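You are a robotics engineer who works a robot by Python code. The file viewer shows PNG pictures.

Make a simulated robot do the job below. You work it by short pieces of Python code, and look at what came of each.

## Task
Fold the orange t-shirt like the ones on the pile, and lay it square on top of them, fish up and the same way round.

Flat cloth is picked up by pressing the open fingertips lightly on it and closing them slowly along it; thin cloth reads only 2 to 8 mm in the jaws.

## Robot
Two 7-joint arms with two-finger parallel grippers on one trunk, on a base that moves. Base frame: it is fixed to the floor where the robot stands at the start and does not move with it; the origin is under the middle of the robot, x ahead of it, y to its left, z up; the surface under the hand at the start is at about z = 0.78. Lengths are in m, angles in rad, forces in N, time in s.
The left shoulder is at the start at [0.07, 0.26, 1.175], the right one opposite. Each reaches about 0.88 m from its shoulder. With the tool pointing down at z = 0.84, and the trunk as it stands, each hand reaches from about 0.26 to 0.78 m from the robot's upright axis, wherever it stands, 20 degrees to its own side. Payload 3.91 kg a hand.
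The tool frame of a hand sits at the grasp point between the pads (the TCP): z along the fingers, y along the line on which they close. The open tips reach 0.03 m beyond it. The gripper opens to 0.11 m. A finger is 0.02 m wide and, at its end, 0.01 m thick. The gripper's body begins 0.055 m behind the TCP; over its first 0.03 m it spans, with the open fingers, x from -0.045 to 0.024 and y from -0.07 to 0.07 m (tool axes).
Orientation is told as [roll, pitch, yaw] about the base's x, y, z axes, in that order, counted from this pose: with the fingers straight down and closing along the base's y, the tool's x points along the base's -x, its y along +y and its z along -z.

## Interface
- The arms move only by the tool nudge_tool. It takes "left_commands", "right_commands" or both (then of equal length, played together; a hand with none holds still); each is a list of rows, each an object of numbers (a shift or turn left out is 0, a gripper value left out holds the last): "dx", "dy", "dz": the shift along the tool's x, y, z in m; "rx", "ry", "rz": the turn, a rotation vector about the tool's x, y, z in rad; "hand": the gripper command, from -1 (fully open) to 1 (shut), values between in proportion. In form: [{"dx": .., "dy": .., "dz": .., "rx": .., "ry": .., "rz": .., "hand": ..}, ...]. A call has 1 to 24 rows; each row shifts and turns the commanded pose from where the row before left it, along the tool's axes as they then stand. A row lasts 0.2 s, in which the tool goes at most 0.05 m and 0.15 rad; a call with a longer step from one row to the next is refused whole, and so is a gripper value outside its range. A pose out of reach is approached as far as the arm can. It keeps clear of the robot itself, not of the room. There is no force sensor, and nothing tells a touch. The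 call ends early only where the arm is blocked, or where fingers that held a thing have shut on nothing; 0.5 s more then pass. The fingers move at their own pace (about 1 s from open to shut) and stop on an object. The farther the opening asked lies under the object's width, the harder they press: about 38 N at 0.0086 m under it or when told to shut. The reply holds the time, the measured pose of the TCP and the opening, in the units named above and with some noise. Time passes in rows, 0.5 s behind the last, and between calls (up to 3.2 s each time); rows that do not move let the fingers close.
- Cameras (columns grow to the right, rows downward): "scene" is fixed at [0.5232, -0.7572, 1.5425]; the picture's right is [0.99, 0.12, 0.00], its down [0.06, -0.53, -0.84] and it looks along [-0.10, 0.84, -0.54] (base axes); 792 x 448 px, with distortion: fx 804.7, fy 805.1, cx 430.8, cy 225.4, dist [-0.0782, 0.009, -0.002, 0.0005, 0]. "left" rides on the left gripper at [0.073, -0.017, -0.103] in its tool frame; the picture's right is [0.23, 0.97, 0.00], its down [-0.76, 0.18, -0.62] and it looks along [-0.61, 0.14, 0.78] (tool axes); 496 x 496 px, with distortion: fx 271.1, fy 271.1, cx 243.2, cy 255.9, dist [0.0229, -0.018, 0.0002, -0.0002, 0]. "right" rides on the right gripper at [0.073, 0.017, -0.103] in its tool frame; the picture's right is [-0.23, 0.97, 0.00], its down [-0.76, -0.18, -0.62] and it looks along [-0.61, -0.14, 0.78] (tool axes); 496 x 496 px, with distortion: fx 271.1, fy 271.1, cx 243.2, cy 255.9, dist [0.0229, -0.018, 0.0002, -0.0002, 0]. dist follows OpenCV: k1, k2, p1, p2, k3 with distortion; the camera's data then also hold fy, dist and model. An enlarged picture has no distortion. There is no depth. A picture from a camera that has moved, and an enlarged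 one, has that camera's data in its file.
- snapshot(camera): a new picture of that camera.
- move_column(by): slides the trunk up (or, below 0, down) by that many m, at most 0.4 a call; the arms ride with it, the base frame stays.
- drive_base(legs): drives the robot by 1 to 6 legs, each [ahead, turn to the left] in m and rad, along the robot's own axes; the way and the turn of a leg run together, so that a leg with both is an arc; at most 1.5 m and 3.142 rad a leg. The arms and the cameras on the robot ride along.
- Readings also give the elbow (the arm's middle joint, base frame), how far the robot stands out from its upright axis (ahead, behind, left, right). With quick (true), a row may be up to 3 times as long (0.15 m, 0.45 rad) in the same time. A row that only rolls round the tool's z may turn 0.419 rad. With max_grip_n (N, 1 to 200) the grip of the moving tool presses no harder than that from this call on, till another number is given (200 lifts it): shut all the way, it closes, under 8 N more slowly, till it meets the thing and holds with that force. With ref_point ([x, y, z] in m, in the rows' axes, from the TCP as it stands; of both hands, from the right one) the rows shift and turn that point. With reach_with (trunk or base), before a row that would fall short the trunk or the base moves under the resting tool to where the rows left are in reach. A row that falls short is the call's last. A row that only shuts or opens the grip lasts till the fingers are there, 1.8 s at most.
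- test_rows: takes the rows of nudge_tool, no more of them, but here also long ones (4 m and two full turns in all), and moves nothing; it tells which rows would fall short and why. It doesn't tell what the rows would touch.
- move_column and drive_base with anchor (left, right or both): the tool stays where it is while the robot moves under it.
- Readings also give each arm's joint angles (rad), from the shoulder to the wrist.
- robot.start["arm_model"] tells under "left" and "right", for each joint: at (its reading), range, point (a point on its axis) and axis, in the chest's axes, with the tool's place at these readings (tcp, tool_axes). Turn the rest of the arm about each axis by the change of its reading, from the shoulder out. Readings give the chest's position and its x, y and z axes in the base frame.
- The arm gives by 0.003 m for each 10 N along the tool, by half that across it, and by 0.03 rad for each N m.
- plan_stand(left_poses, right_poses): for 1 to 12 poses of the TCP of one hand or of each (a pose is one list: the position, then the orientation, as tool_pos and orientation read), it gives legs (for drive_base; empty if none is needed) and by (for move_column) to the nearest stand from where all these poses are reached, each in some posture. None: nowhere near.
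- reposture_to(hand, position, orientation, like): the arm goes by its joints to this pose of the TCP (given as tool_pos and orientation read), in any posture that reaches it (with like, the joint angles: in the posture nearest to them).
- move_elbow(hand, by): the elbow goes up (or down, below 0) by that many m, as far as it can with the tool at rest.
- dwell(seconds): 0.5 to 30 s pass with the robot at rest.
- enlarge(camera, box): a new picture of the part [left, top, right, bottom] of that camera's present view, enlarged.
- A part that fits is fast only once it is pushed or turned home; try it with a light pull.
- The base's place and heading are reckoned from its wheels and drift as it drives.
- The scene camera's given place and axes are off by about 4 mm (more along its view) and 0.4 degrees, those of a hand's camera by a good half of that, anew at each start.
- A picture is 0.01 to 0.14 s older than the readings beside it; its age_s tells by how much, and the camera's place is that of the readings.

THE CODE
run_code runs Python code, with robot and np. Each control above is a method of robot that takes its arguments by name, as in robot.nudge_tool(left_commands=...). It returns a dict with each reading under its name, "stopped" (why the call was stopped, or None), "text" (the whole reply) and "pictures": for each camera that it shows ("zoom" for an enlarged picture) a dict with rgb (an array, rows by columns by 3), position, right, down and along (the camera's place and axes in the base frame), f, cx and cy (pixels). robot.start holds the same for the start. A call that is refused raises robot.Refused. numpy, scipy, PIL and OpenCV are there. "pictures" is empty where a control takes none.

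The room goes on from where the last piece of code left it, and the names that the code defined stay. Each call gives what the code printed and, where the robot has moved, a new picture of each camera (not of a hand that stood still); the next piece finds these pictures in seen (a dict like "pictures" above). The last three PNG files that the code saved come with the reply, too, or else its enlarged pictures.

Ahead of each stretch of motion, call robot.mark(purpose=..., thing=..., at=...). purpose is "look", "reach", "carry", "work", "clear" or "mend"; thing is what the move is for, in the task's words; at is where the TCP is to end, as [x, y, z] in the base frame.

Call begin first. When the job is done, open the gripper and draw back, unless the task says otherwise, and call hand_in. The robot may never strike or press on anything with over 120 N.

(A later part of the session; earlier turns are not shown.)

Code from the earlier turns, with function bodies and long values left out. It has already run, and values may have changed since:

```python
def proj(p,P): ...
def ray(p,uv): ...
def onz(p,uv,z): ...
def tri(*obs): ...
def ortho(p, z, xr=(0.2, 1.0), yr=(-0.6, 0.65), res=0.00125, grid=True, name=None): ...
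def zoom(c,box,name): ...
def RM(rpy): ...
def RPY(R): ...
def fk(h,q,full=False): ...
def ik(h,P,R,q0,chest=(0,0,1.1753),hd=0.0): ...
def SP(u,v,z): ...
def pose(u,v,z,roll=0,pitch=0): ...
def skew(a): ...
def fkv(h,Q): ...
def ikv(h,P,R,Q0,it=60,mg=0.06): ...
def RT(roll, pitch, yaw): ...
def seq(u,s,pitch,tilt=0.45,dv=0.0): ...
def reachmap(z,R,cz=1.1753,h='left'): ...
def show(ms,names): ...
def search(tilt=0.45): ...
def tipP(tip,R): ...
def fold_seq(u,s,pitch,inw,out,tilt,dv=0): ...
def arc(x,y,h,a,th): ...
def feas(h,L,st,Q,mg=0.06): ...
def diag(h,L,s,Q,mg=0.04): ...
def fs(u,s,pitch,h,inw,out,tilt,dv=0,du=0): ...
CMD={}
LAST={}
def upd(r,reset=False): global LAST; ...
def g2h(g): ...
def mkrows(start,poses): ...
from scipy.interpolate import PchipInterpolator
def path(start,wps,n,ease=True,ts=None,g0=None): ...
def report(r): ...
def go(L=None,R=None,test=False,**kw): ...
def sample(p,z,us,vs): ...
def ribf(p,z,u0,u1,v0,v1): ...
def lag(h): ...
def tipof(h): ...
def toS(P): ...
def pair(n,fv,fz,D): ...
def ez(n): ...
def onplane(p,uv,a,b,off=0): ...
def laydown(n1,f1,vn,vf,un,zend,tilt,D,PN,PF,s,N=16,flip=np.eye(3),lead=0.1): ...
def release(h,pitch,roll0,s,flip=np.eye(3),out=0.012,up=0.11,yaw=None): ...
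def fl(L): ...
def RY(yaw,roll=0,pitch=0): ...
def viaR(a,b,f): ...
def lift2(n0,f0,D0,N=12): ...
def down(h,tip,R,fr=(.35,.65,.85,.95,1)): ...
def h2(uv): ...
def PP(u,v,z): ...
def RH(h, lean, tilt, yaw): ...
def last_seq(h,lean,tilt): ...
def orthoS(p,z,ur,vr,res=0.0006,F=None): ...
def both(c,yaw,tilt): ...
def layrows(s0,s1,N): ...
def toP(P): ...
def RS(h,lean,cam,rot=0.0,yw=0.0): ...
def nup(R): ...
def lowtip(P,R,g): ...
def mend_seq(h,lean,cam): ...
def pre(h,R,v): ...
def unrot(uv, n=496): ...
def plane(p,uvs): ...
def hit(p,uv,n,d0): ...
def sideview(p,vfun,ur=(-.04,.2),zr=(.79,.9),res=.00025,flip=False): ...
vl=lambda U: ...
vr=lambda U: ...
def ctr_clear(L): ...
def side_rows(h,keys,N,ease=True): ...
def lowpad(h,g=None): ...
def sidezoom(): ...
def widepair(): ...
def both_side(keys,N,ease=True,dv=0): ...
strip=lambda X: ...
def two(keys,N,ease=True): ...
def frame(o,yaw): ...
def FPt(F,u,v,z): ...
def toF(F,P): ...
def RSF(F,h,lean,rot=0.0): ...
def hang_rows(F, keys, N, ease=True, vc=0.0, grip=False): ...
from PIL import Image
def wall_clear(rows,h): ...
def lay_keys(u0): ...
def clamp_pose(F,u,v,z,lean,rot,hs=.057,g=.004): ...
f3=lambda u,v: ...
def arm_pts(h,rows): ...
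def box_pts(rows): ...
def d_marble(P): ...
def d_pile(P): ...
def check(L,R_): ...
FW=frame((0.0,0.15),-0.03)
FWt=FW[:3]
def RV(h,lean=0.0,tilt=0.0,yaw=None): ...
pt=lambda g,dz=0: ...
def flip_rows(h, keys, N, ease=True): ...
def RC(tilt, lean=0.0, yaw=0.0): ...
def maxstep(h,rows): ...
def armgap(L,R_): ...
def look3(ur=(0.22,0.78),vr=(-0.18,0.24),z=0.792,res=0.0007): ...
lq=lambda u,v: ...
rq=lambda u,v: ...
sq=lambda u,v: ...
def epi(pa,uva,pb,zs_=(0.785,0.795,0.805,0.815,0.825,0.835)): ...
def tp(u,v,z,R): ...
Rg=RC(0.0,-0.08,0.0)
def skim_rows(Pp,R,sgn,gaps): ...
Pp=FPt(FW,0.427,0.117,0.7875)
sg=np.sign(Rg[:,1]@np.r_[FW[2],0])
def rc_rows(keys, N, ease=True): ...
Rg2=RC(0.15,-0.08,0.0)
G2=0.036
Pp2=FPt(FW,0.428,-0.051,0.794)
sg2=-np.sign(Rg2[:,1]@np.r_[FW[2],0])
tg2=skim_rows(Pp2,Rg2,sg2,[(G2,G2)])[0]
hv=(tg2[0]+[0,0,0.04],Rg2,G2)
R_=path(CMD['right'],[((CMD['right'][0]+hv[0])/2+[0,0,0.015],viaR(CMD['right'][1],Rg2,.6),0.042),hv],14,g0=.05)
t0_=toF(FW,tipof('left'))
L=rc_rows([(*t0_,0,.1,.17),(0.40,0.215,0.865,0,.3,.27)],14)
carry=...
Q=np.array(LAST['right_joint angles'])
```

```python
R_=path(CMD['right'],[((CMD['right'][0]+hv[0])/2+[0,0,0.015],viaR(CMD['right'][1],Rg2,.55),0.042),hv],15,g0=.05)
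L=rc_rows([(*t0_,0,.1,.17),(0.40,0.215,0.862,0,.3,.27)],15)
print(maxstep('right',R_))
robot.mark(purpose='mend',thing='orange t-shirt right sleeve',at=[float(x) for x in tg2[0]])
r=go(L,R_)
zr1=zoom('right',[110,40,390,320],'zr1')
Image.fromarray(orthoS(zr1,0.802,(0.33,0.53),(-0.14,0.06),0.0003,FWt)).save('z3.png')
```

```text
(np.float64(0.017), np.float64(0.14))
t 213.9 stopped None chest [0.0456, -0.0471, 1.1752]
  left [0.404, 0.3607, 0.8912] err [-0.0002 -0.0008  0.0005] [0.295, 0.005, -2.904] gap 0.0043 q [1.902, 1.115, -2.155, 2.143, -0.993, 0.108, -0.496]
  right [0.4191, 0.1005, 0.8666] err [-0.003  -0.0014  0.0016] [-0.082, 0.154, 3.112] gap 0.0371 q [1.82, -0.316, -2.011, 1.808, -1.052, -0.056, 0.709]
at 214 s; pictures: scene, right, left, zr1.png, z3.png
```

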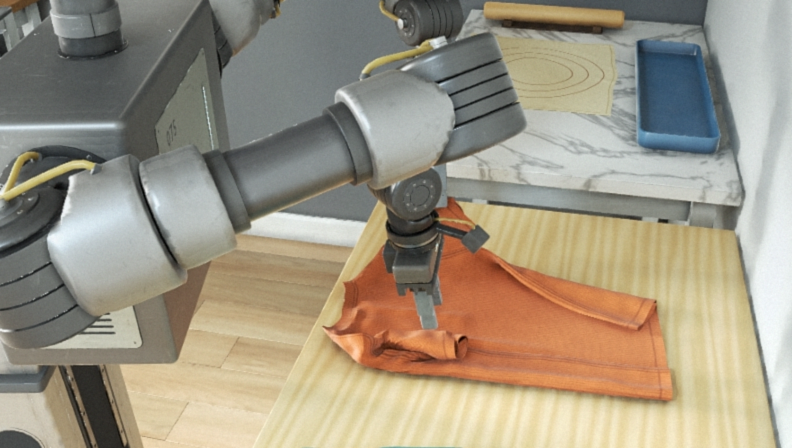

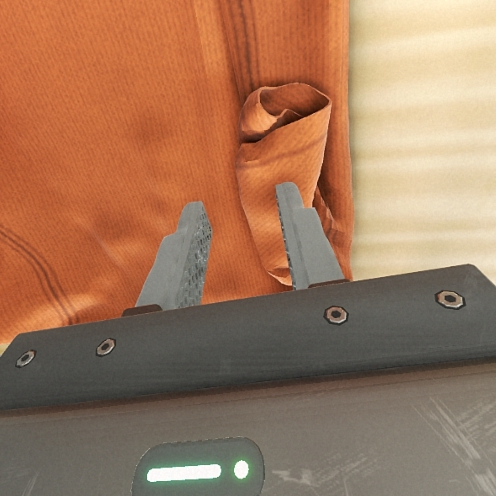

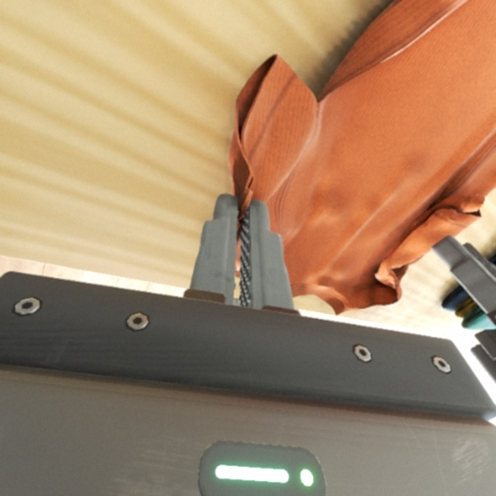

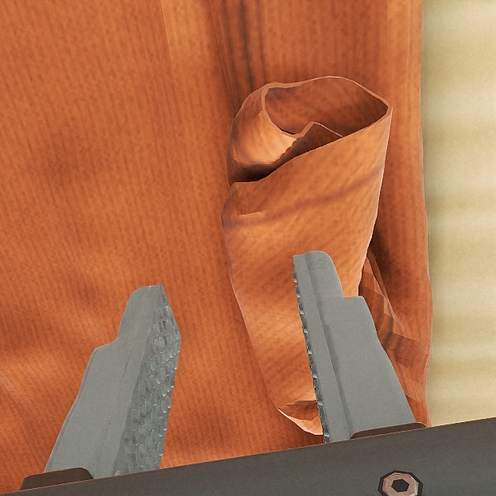

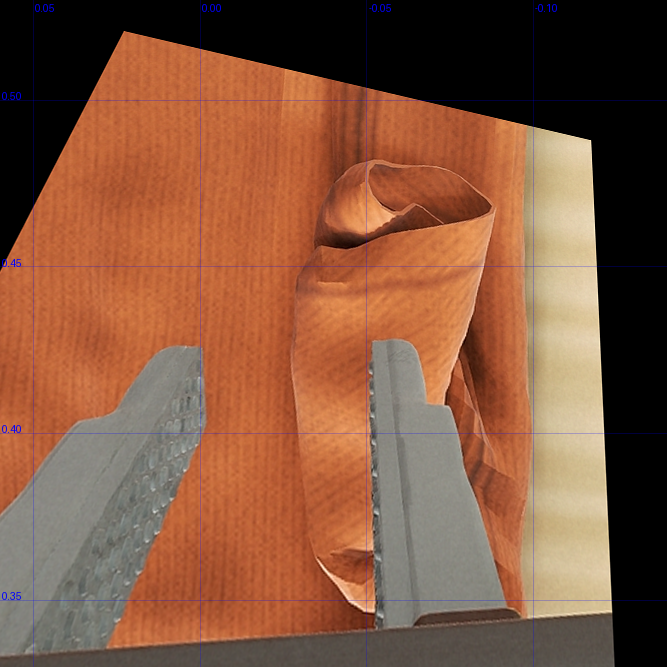

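```python
Pp2=FPt(FW,0.436,-0.0505,0.7915)
tg2=skim_rows(Pp2,Rg2,sg2,[(G2,G2)])[0]
R_=[(CMD['right'][0]+f*(tg2[0]-CMD['right'][0]),Rg2) for f in (.35,.65,.85,.95,1)]
r=go(None,R_);print(lag('right'))
zr1=zoom('right',[140,90,360,310],'zr1');zl1=zoom('left',[360,170,496,306],'zl1')
```

```text
t 215.4 stopped None chest [0.0457, -0.0472, 1.1746]
  left [0.4034, 0.3613, 0.8916] err [-0.0008 -0.0002  0.0009] [0.302, 0.002, -2.904] gap 0.0043 q [1.904, 1.122, -2.154, 2.142, -0.993, 0.117, -0.501]
  right [0.4274, 0.1009, 0.8241] err [-0.0027 -0.0012  0.0016] [-0.082, 0.152, 3.11] gap 0.0371 q [1.642, -0.288, -1.986, 1.717, -1.15, -0.166, 0.6]
0.001609426985341278
at 216 s; pictures: scene, right, zr1.png, zl1.png
```

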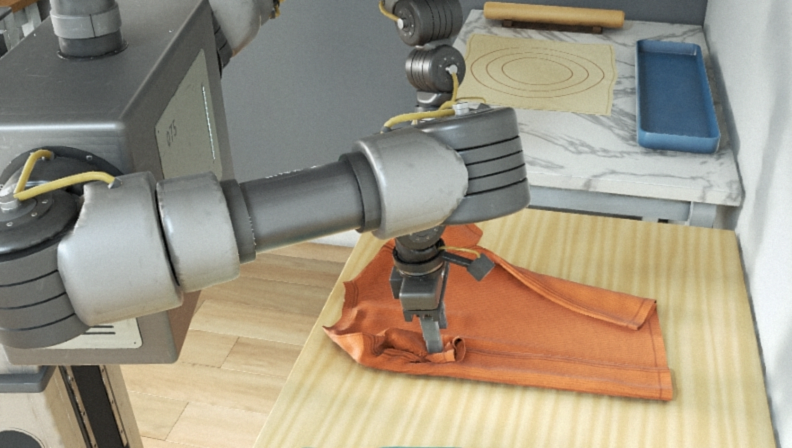

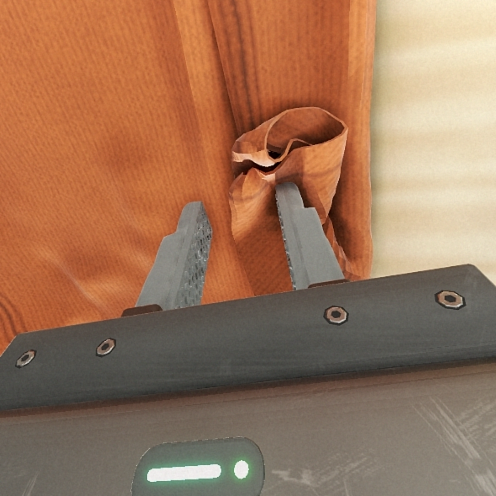

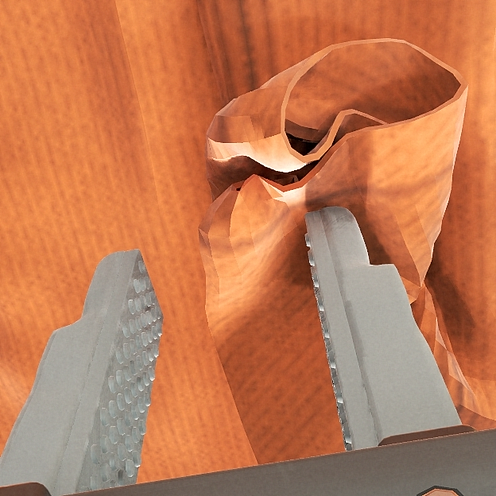

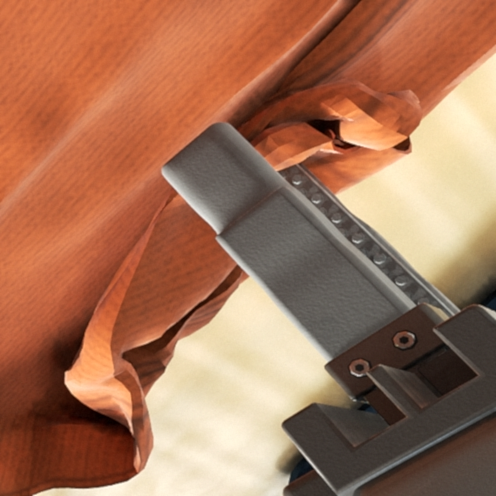

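```python
Rg3=RC(0.15,-0.02,0.0);Pp2=FPt(FW,0.436,-0.0505,0.7905)
R_=skim_rows(Pp2,Rg3,sg2,[(.035,.034),(.030,.028),(.024,.022),(.018,.016),(.012,0.0),(.008,0.0),(.006,0.0),(.006,0.0)])
r=go(None,R_);print(lag('right'))
zr1=zoom('right',[140,90,360,310],'zr1')
```

```text
t 217.4 stopped None chest [0.0457, -0.0469, 1.1746]
  left [0.4038, 0.3615, 0.8911] err [-0.0004 -0.      0.0004] [0.304, 0.002, -2.904] gap 0.0043 q [1.902, 1.121, -2.154, 2.14, -0.991, 0.117, -0.503]
  right [0.4275, 0.0877, 0.8216] err [-0.0024 -0.0013  0.0014] [-0.021, 0.152, 3.11] gap 0.0025 q [1.644, -0.297, -1.995, 1.714, -1.19, -0.129, 0.613]
0.0013834777809638155
at 217 s; pictures: scene, right, zr1.png
```

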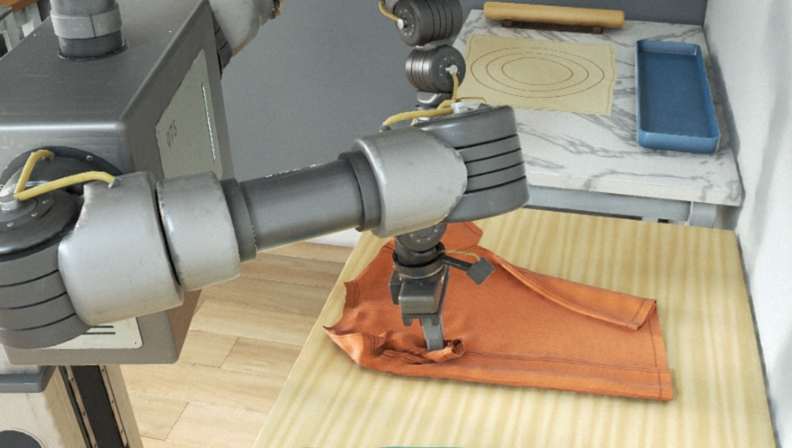

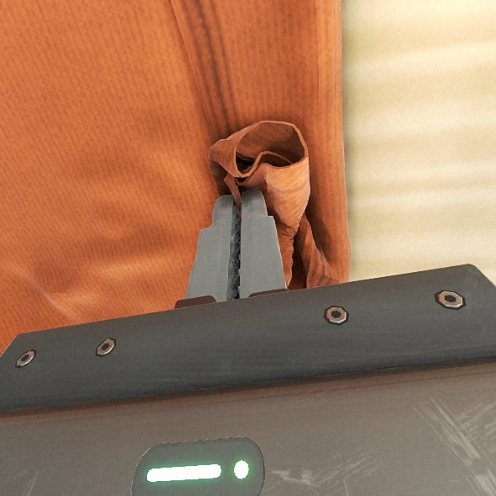

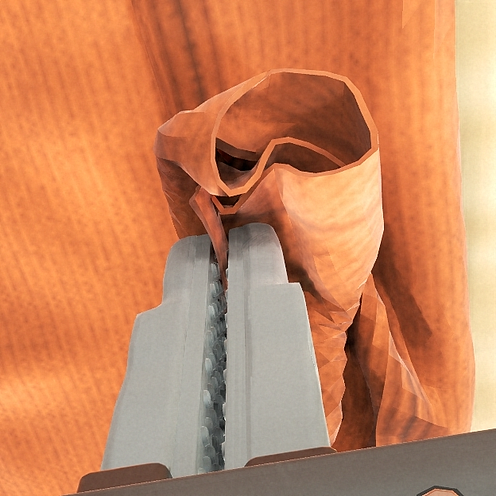

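```python
t0_=toF(FW,tipof('right'))
R_=rc_rows([(*t0_,.15,-.02,0),(0.433,-0.04,0.83,.2,-.1,.12),(0.418,0.005,0.855,.3,-.2,.5),(0.397,0.05,0.835,.38,-.28,.85)],9)
print(maxstep('right',R_))
t_=go(None,R_,test=True)
if 'every row' in t_['text']:
    robot.mark(purpose='mend',thing='orange t-shirt right sleeve',at=[float(x) for x in tp(0.383,0.078,0.81,RC(.42,-.32,1.0))[0]])
    r=go(None,R_)
    pz=zoom('scene',[310,230,700,430],'z1')
    Image.fromarray(orthoS(pz,0.79,(0.22,0.78),(-0.18,0.24),0.0007,FWt)).save('z2.png')
    zl1=zoom('left',[250,60,496,340],'zl1')
```

```text
(np.float64(0.019), np.float64(0.169))
every row is in reach
Traceback (most recent call last):
  File "code135", line 8, in <module>
    r=go(None,R_)
  File "code16", line 43, in go
    r=robot.nudge_tool(**a,**kw)
Refused: row 5 steps farther than a row can; nothing moved
at 217 s; pictures: scene
```

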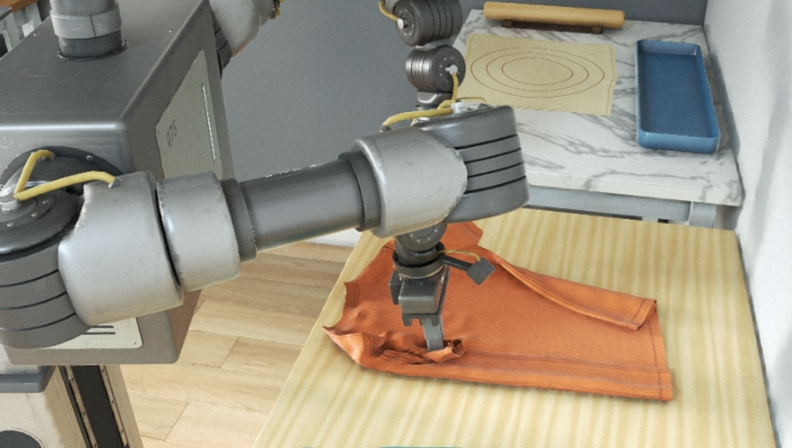

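```python
R_=rc_rows([(*t0_,.15,-.02,0),(0.433,-0.04,0.83,.2,-.1,.12),(0.418,0.005,0.855,.3,-.2,.5),(0.397,0.05,0.835,.38,-.28,.85)],12)
print(maxstep('right',R_))
r=go(None,R_)
pz=zoom('scene',[310,230,700,430],'z1')
Image.fromarray(orthoS(pz,0.79,(0.22,0.78),(-0.18,0.24),0.0007,FWt)).save('z2.png')
zl1=zoom('left',[250,60,496,340],'zl1')
```

```text
(np.float64(0.015), np.float64(0.126))
t 220.2 stopped None chest [0.0457, -0.0467, 1.1763]
  left [0.4039, 0.3616, 0.891] err [-0.0003  0.0001  0.0003] [0.304, 0.002, -2.904] gap 0.0043 q [1.899, 1.121, -2.155, 2.138, -0.988, 0.115, -0.504]
  right [0.3946, 0.1737, 0.8629] err [-0.0025 -0.0009  0.0011] [-0.281, 0.382, -2.321] gap 0.0025 q [1.651, -0.215, -1.943, 1.806, -0.796, -0.3, -0.349]
at 221 s; pictures: scene, right, z1.png, z2.png, zl1.png
```

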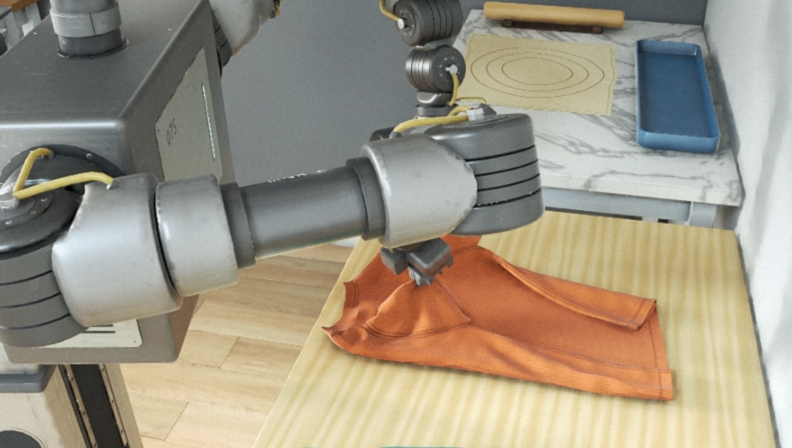

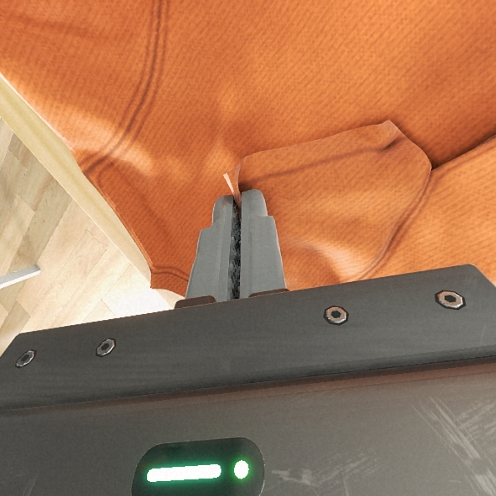

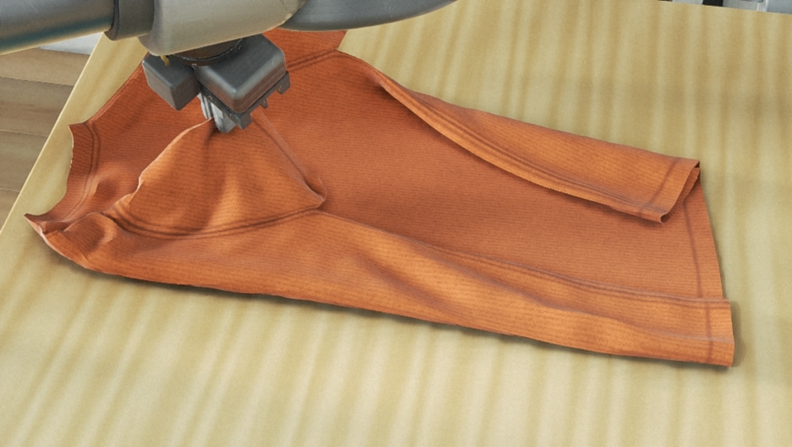

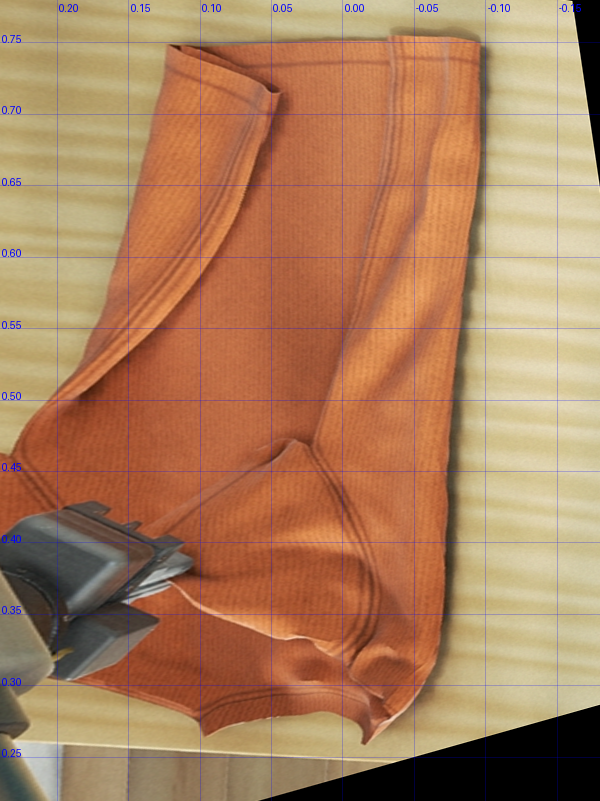

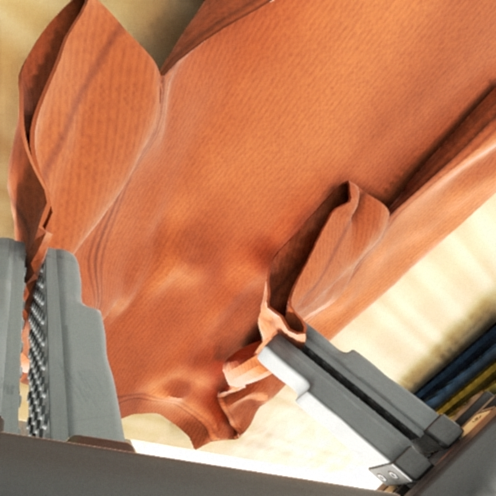

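```python
zs=zoom('scene',[315,290,455,375],'z1');zl1=zoom('left',[320,220,440,340],'zl1')
```

```text
at 221 s; pictures: z1.png, zl1.png
```

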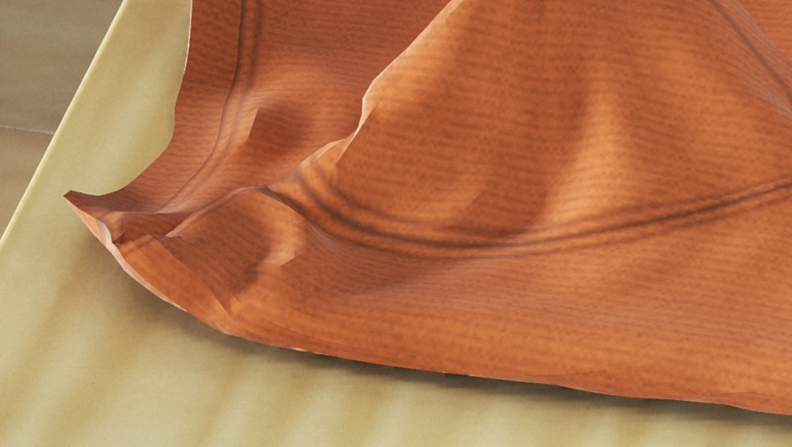

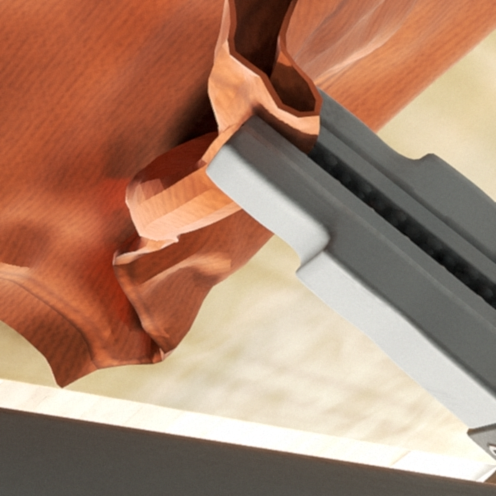

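```python
P30=look3(ur=(0.22,0.60),vr=(-0.14,0.26),z=0.789,res=0.00065)
```

```text
at 221 s; pictures: z2.png
```

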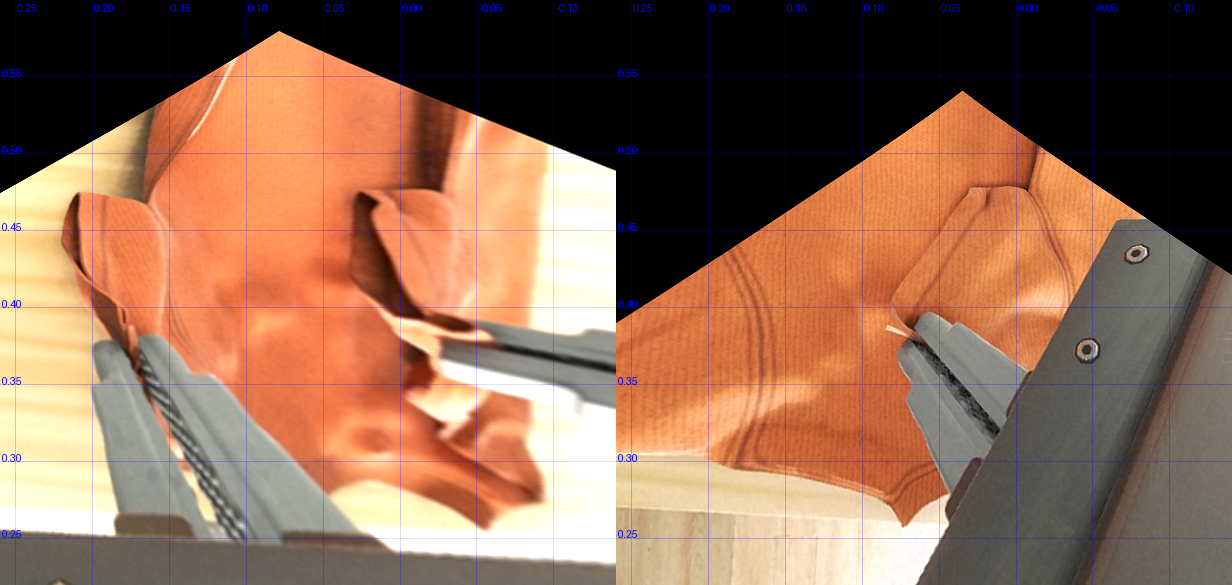

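```python
t0_=toF(FW,tipof('right'))
R1=rc_rows([(*t0_,.38,-.28,.85),(0.389,0.063,0.818,.39,-.28,.95),(0.385,0.069,0.803,.38,-.26,1.0)],4)
R2=rc_rows([(0.385,0.069,0.803,.38,-.26,1.0,0.004),(0.385,0.069,0.806,.38,-.26,1.0,0.024)],2,False)
R3=rc_rows([(0.385,0.069,0.806,.38,-.26,1.0,0.024),(0.382,0.066,0.83,.38,-.28,.97,0.028),(0.37,0.02,0.875,.25,-.25,.65,0.022),(0.36,-0.045,0.87,.05,-.15,.25,0.015)],10)
R_=R1+R2+[R2[-1]]+R3
print(maxstep('right',R_))
t_=go(None,R_,test=True)
if 'every row' in t_['text']:
    r=go(None,R_)
    zs=zoom('scene',[310,260,510,385],'z1');P31=look3(ur=(0.22,0.60),vr=(-0.14,0.26),z=0.789,res=0.00065)
```

```text
(np.float64(0.021), np.float64(0.131))
every row is in reach
t 224.6 stopped None chest [0.0456, -0.0468, 1.1751]
  left [0.4038, 0.3616, 0.8911] err [-0.0004  0.0001  0.0004] [0.304, 0.002, -2.904] gap 0.0043 q [1.902, 1.121, -2.154, 2.14, -0.991, 0.117, -0.503]
  right [0.3555, 0.0888, 0.901] err [-0.0025 -0.0007  0.0014] [-0.148, 0.054, -2.923] gap 0.0144 q [1.772, -0.229, -1.806, 2.016, -1.141, -0.072, 0.592]
at 225 s; pictures: scene, right, z1.png, z2.png
```

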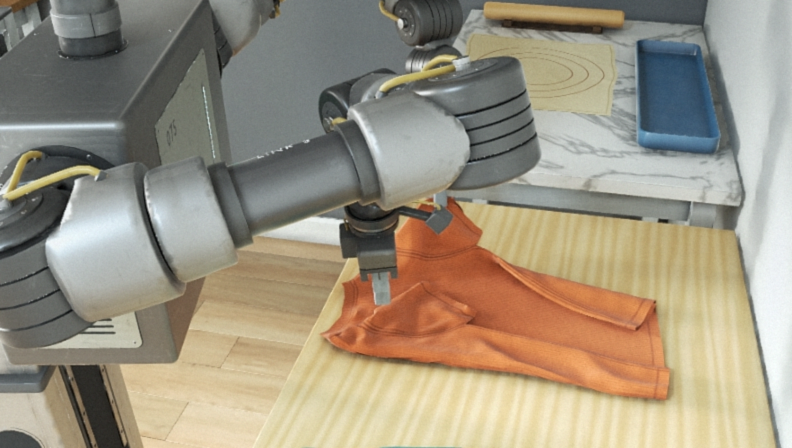

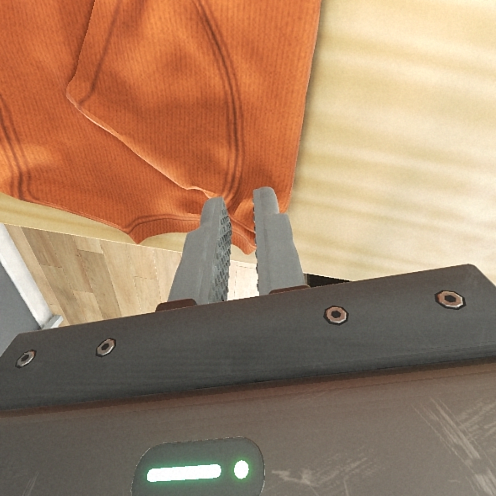

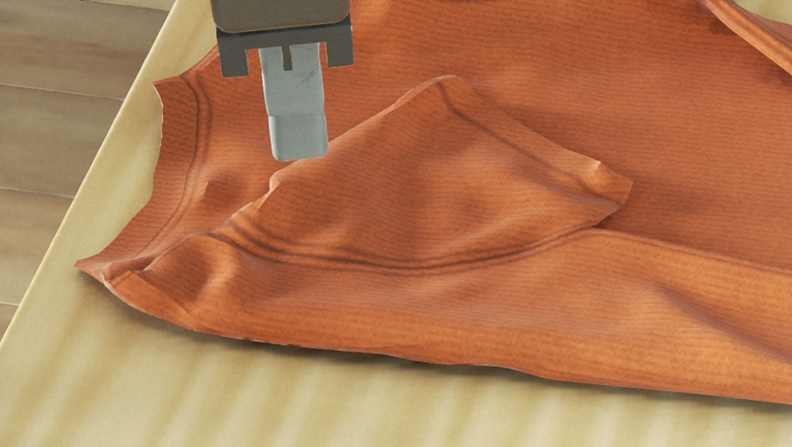

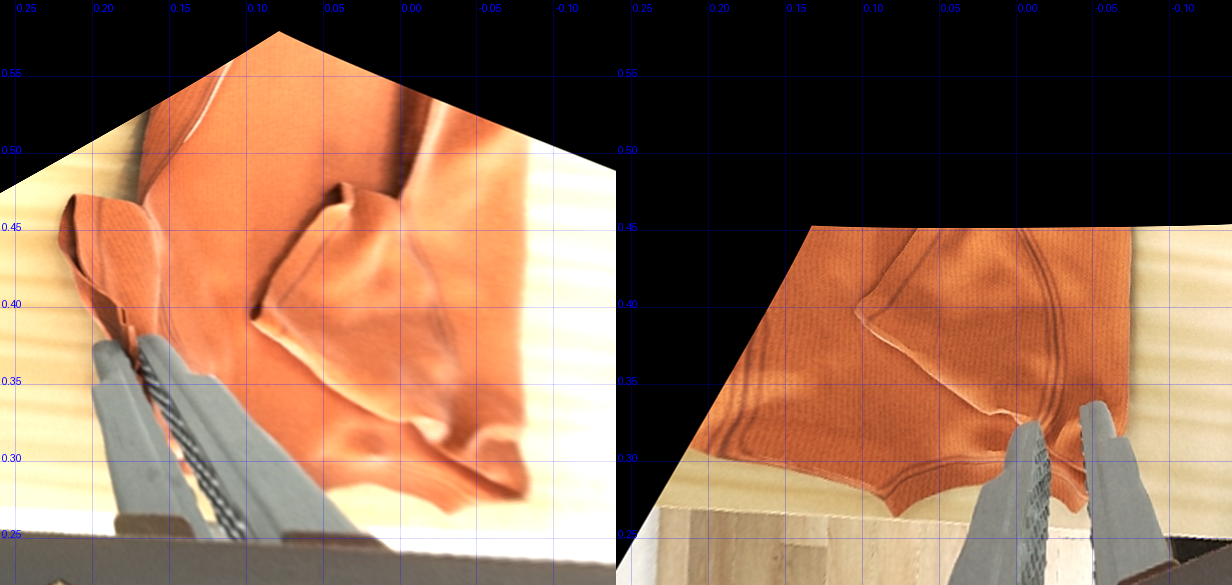

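```python
tl_=toF(FW,tipof('left'));tr_=toF(FW,tipof('right'))
L=rc_rows([(*tl_,0,.3,.27),(0.39,0.17,0.903,0,.2,.12),(0.383,0.11,0.918,0,.15,-.05),(0.378,0.045,0.892,0,.15,-.25),(0.376,0.0,0.848,0,.15,-.4)],15)
L=[CMD['left']]*3+L
R_=rc_rows([(*tr_,.05,-.15,.25,.015),(0.50,-0.075,0.89,.15,-.15,.1,.025),(0.65,-0.07,0.88,.3,-.1,0,.035),(0.715,-0.058,0.845,.35,-.05,0,.04)],14)
R_=R_+[R_[-1]]*4
print(maxstep('left',L),maxstep('right',R_),armgap(L,R_));check(L,R_)
t_=go(L,R_,test=True)
if 'every row' in t_['text']:
    robot.mark(purpose='mend',thing='orange t-shirt left sleeve',at=[float(x) for x in tp(0.374,-0.025,0.815,RC(0,.15,-.45))[0]])
    r=go(L,R_)
    pz=zoom('scene',[310,230,700,430],'z1');P32=look3()
```

```text
(np.float64(0.023), np.float64(0.064)) (np.float64(0.033), np.float64(0.049)) {'arm': np.float64(0.138), 'box': np.float64(0.153), 'camL': np.float64(0.125), 'camR': np.float64(0.227), 'boxarm': np.float64(0.182)}
left: ik 0.0000 marble arm 0.115 box 0.071 | pile arm 0.280 box 0.233 | table arm 0.164 box 0.140 | wall 0.397
right: ik 0.0000 marble arm 0.383 box 0.349 | pile arm 0.204 box 0.152 | table arm 0.154 box 0.124 | wall 0.111
every row is in reach
t 228.7 stopped None chest [0.0457, -0.0471, 1.1757]
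  left [0.3776, 0.1418, 0.8785] err [-0.0001 -0.001   0.0008] [0.147, 0.002, 2.71] gap 0.0043 q [1.785, 0.384, -2.033, 2.327, -1.014, -0.066, -0.295]
  right [0.7001, 0.069, 0.8746] err [-0.0025 -0.0004  0.0015] [-0.052, 0.351, 3.11] gap 0.0403 q [1.691, -0.209, -2.143, 0.979, -1.021, 0.079, -0.12]
at 229 s; pictures: scene, right, left, z1.png, z2.png
```

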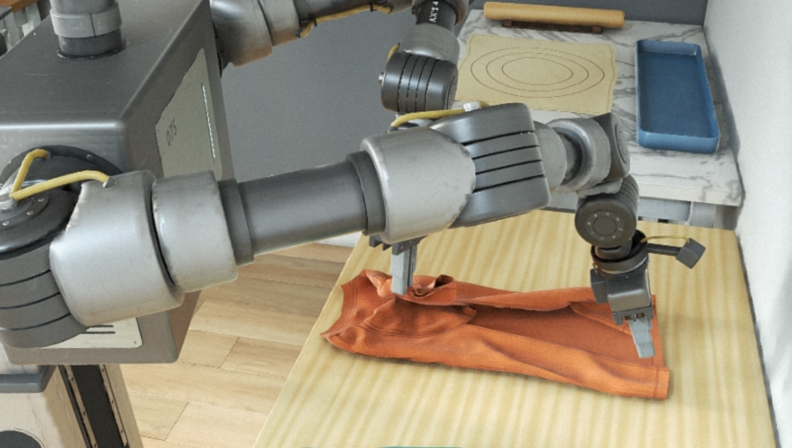

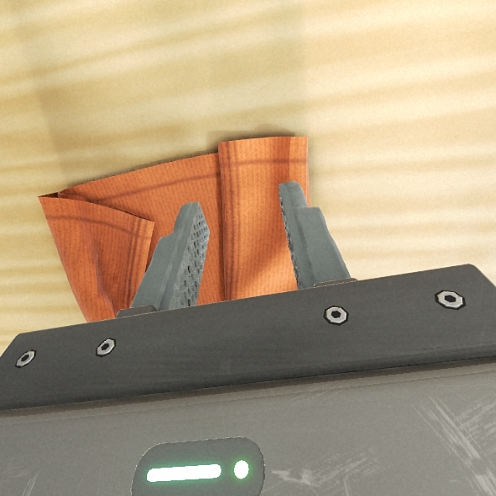

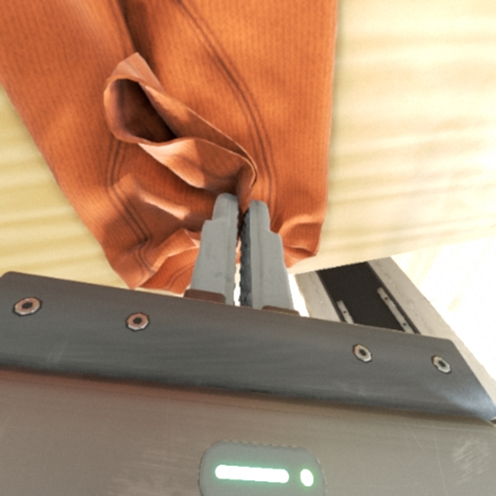

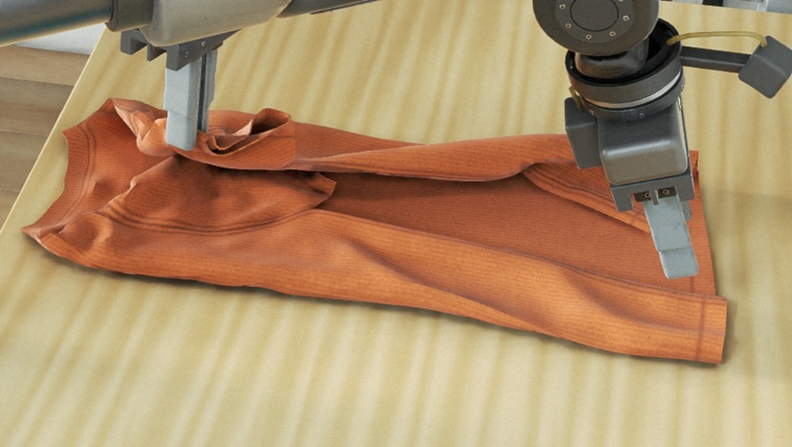

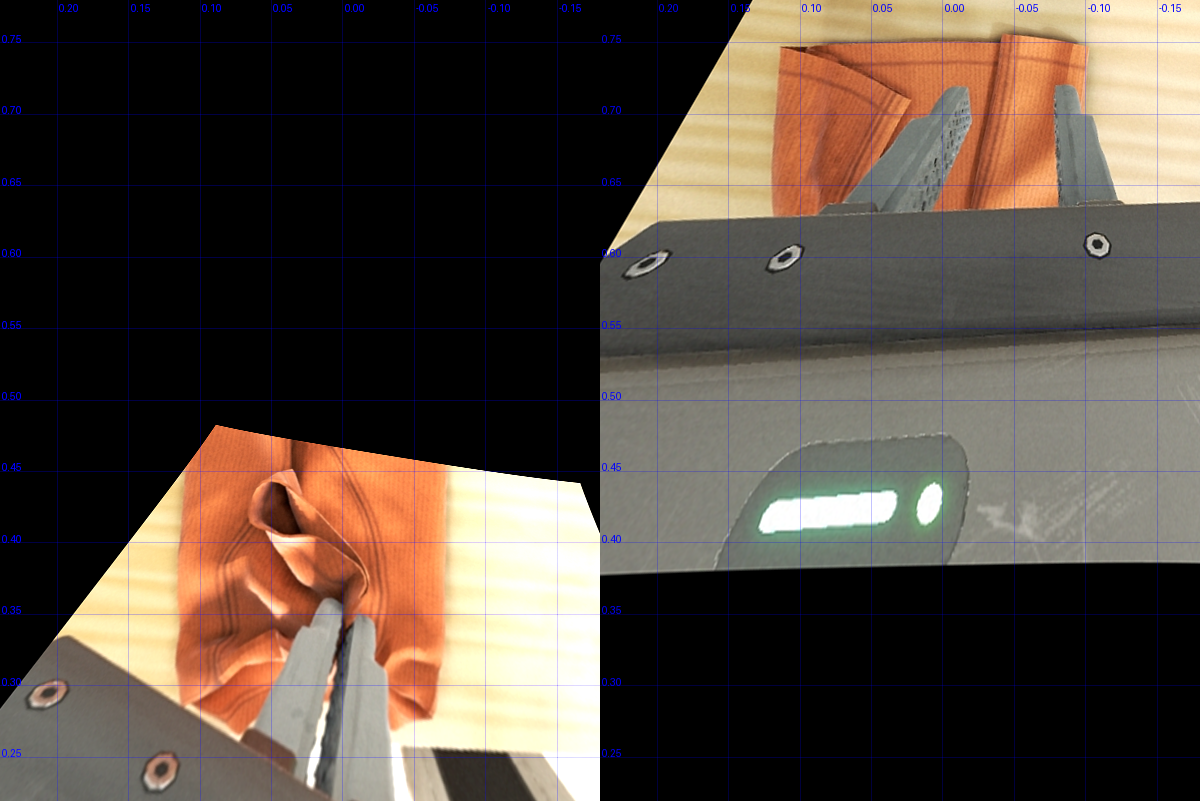

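```python
tl_=toF(FW,tipof('left'))
L=rc_rows([(*tl_,0,.15,-.4),(0.378,-0.018,0.83,0,.17,-.46),(0.379,-0.03,0.812,0,.2,-.5)],4)
r=go(L,None)
pz=zoom('scene',[310,250,560,390],'z1')
pl=robot.snapshot(camera='left')['pictures']['left'];Image.fromarray(orthoS(pl,0.795,(0.24,0.52),(-0.12,0.16),0.0004,FWt)).save('z2.png')
```

```text
t 230.2 stopped None chest [0.0459, -0.047, 1.1757]
  left [0.3805, 0.1129, 0.8418] err [-0.0004 -0.0009  0.0004] [0.199, 0.002, 2.611] gap 0.0043 q [1.674, 0.328, -2.039, 2.222, -0.977, -0.096, -0.445]
  right [0.7002, 0.0691, 0.8746] err [-0.0024 -0.0003  0.0015] [-0.052, 0.351, 3.11] gap 0.0403 q [1.691, -0.209, -2.143, 0.979, -1.021, 0.079, -0.12]
at 230 s; pictures: scene, left, z1.png, z2.png
```

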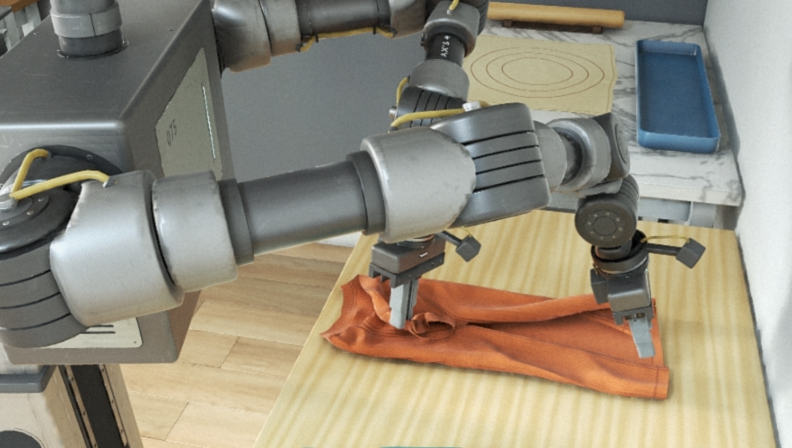

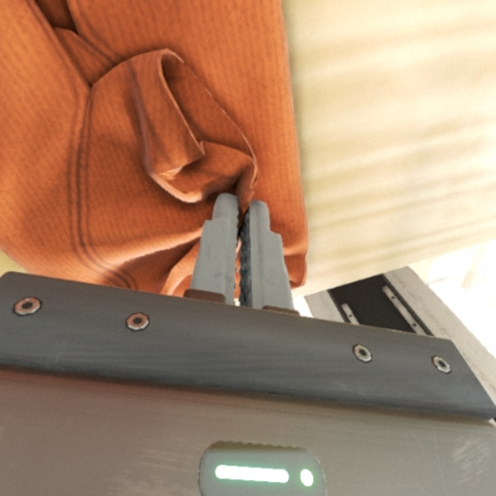

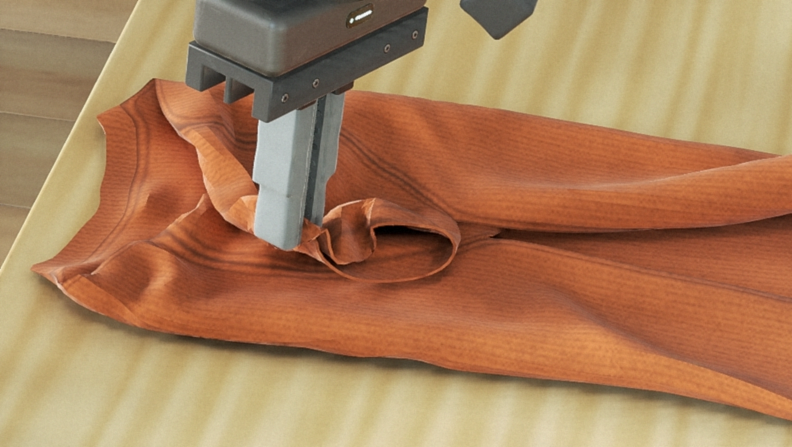

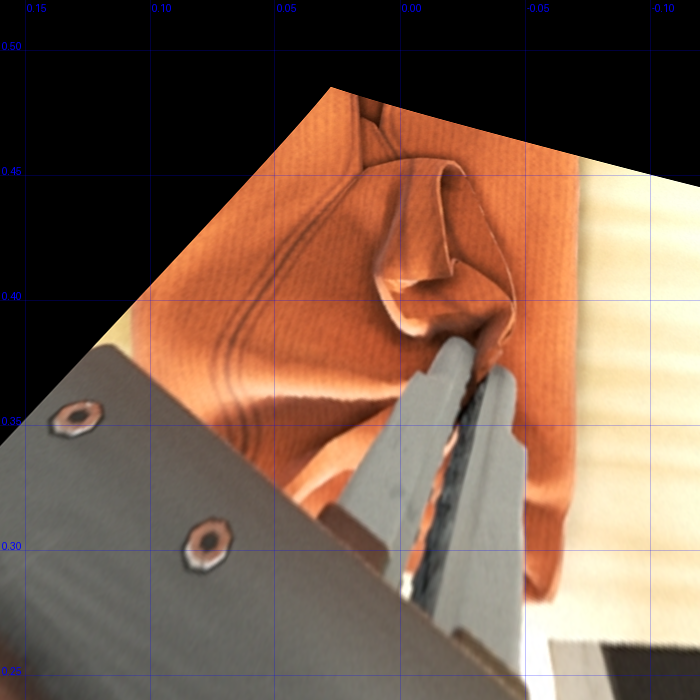

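```python
tl_=toF(FW,tipof('left'))
L1=rc_rows([(*tl_,0,.2,-.5,.004),(0.379,-0.022,0.813,0,.2,-.5,.024)],2,False)
L2=rc_rows([(0.379,-0.022,0.813,0,.2,-.5,.024),(0.379,-0.02,0.845,0,.2,-.48,.028),(0.44,0.04,0.90,.1,.2,-.35,.032),(0.60,0.12,0.90,.25,.2,-.15,.04),(0.66,0.125,0.885,.3,.2,-.05,.04)],14)
L=L1+[L1[-1]]+L2
print(maxstep('left',L),armgap(L,[CMD['right']]*len(L)))
t_=go(L,None,test=True)
if 'every row' in t_['text']:
    robot.mark(purpose='mend',thing='orange t-shirt hem',at=[float(x) for x in L[-1][0]])
    r=go(L,None)
    pz=zoom('scene',[310,230,700,430],'z1');P33=look3()
```

```text
(np.float64(0.036), np.float64(0.059)) {'arm': np.float64(0.117), 'box': np.float64(0.083), 'camL': np.float64(0.097), 'camR': np.float64(0.156), 'boxarm': np.float64(0.09)}
every row is in reach
t 234.1 stopped None chest [0.0458, -0.0469, 1.1749]
  left [0.6552, 0.2609, 0.9136] err [-0.0001 -0.0009  0.0005] [0.199, 0.298, 3.061] gap 0.0403 q [1.775, 0.515, -2.03, 1.457, -0.873, 0.166, -0.827]
  right [0.7002, 0.0691, 0.8746] err [-0.0024 -0.0003  0.0015] [-0.051, 0.351, 3.11] gap 0.0403 q [1.693, -0.208, -2.142, 0.979, -1.023, 0.08, -0.119]
at 234 s; pictures: scene, left, z1.png, z2.png
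```

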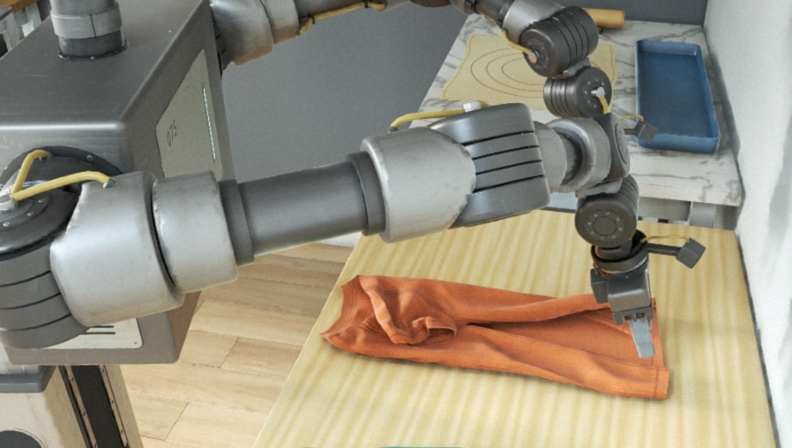

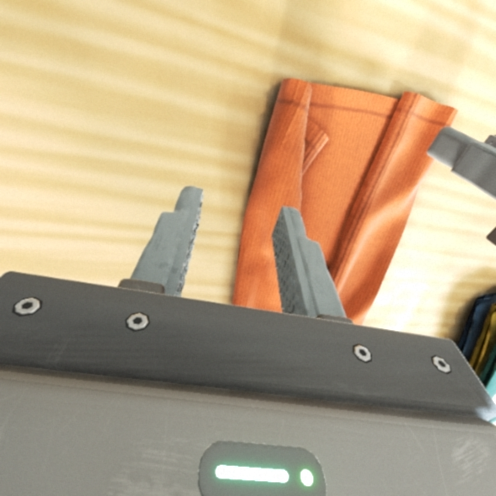

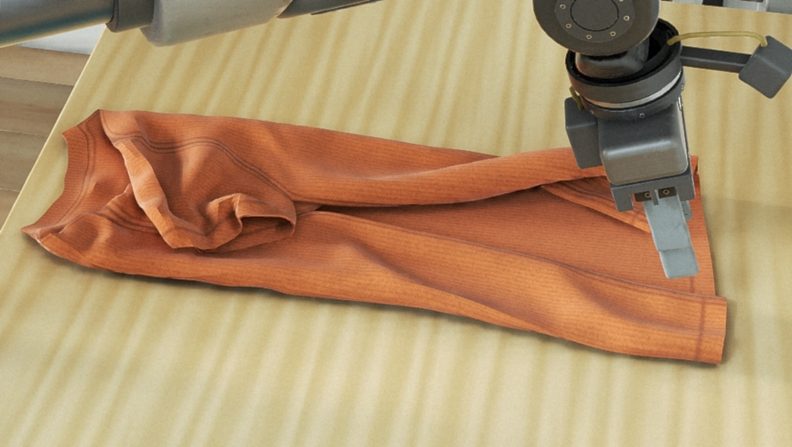

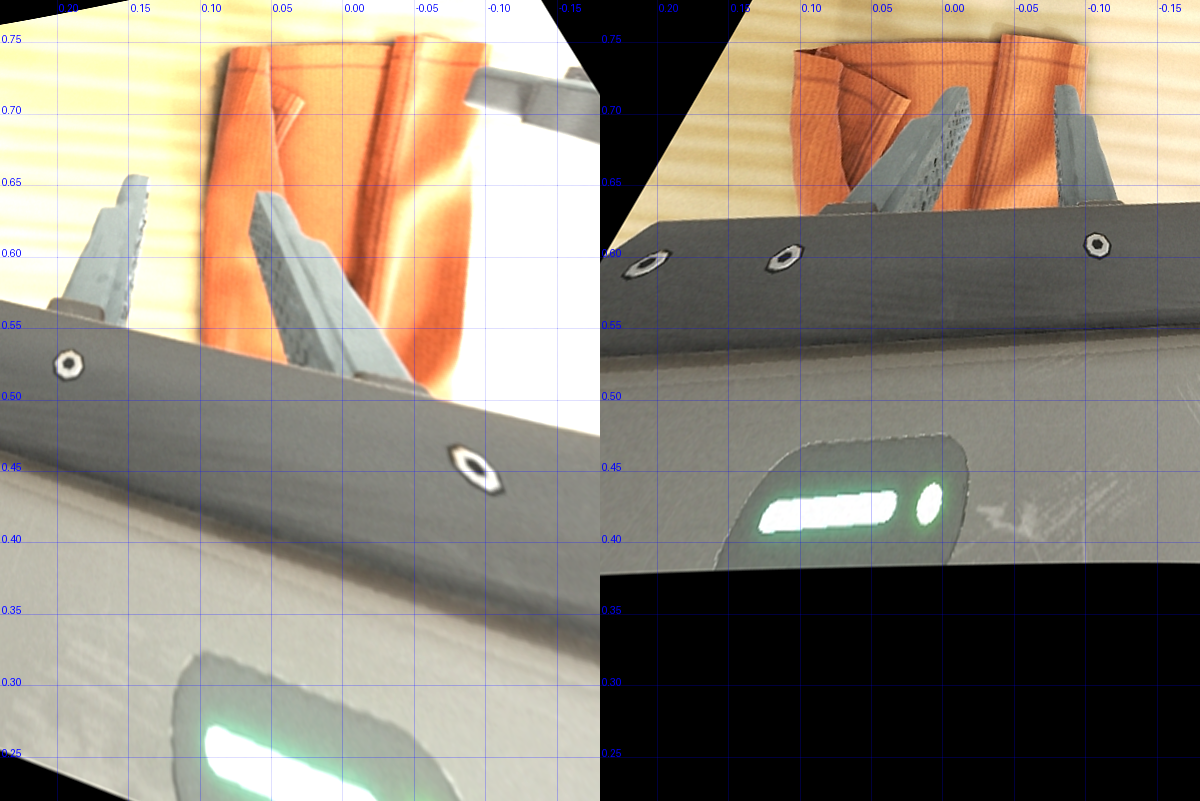

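```python
Rg4=RC(0.35,-0.03,0.0);G4=0.038
Pp4=FPt(FW,0.7355,-0.067,0.789);sg4=-np.sign(Rg4[:,1]@np.r_[FW[2],0])
tg4=skim_rows(Pp4,Rg4,sg4,[(G4,G4)])[0]
R1=path(CMD['right'],[(tg4[0]+[0,0,.018],Rg4),(tg4[0],Rg4)],5)
R2=skim_rows(Pp4,Rg4,sg4,[(.038,.037),(.033,.031),(.027,.025),(.021,.019),(.015,.013),(.010,0.0),(.007,0.0),(.006,0.0)])
mv=rc_rows([(0.7355,-0.064,0.789,.35,-.03,0),(0.735,-0.05,0.812,.35,-.08,0),(0.734,-0.025,0.812,.35,-.15,0),(0.733,-0.011,0.80,.35,-.2,0)],6)
print(armgap([CMD['left']]*19,R1+R2+mv));check(None,R1+R2+mv)
t_=go(None,R1+R2+mv,test=True)
if 'every row' in t_['text']:
    robot.mark(purpose='mend',thing='orange t-shirt hem, right flap',at=[float(x) for x in mv[-1][0]])
    r=go(None,R1+R2);print(lag('right'))
    zr1=zoom('right',[110,70,370,330],'zr1')
```

```text
{'arm': np.float64(0.111), 'box': np.float64(0.081), 'camL': np.float64(0.144), 'camR': np.float64(0.148), 'boxarm': np.float64(0.074)}
right: ik 0.0000 marble arm 0.349 box 0.311 | pile arm 0.202 box 0.166 | table arm 0.098 box 0.068 | wall 0.091
every row is in reach
t 237.5 stopped None chest [0.0456, -0.047, 1.1749]
  left [0.6551, 0.2613, 0.9139] err [-0.0002 -0.0005  0.0008] [0.199, 0.3, 3.061] gap 0.0403 q [1.775, 0.517, -2.032, 1.457, -0.873, 0.166, -0.829]
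  right [0.7208, 0.0635, 0.8189] err [-0.0021  0.0001  0.0016] [-0.031, 0.349, 3.112] gap 0.0029 q [1.536, -0.269, -2.175, 0.703, -0.998, 0.091, -0.281]
0.001646968331920351
at 237 s; pictures: scene, right, zr1.png
```

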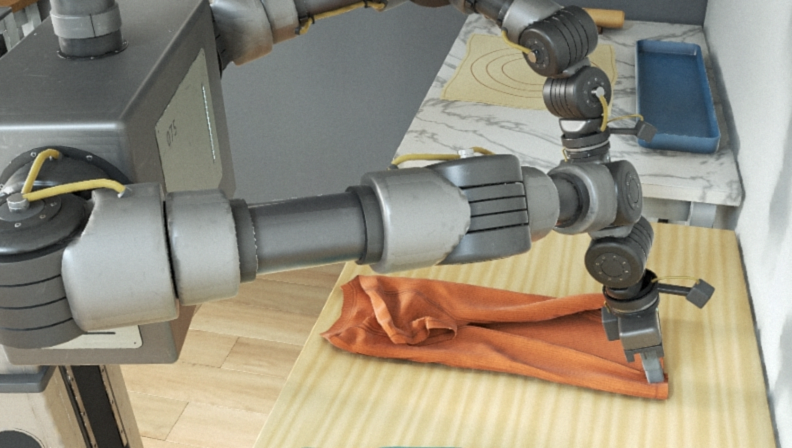

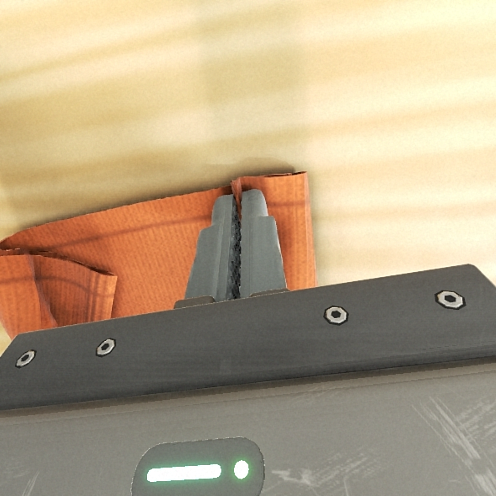

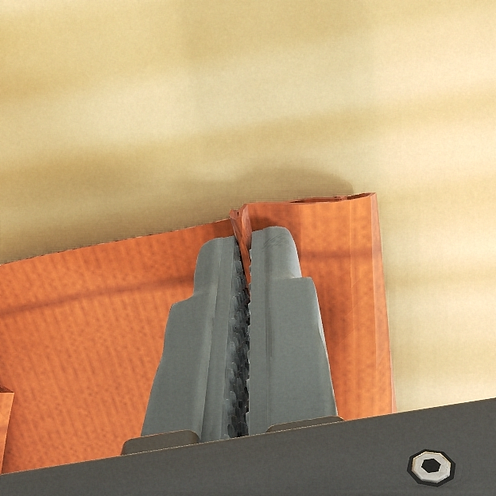

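```python
r=go(None,mv)
pz=zoom('scene',[310,230,700,430],'z1');P34=look3(ur=(0.45,0.78),vr=(-0.14,0.18),z=0.792,res=0.00055)
```

```text
t 239.0 stopped None chest [0.0459, -0.0468, 1.1749]
  left [0.6553, 0.2615, 0.9137] err [ 0.     -0.0003  0.0006] [0.199, 0.3, 3.061] gap 0.0403 q [1.775, 0.517, -2.032, 1.457, -0.873, 0.166, -0.829]
  right [0.7195, 0.111, 0.829] err [-0.0026 -0.0004  0.0014] [-0.195, 0.353, 3.11] gap 0.0029 q [1.531, -0.265, -2.105, 0.705, -0.881, 0.086, -0.3]
at 239 s; pictures: scene, right, z1.png, z2.png
```

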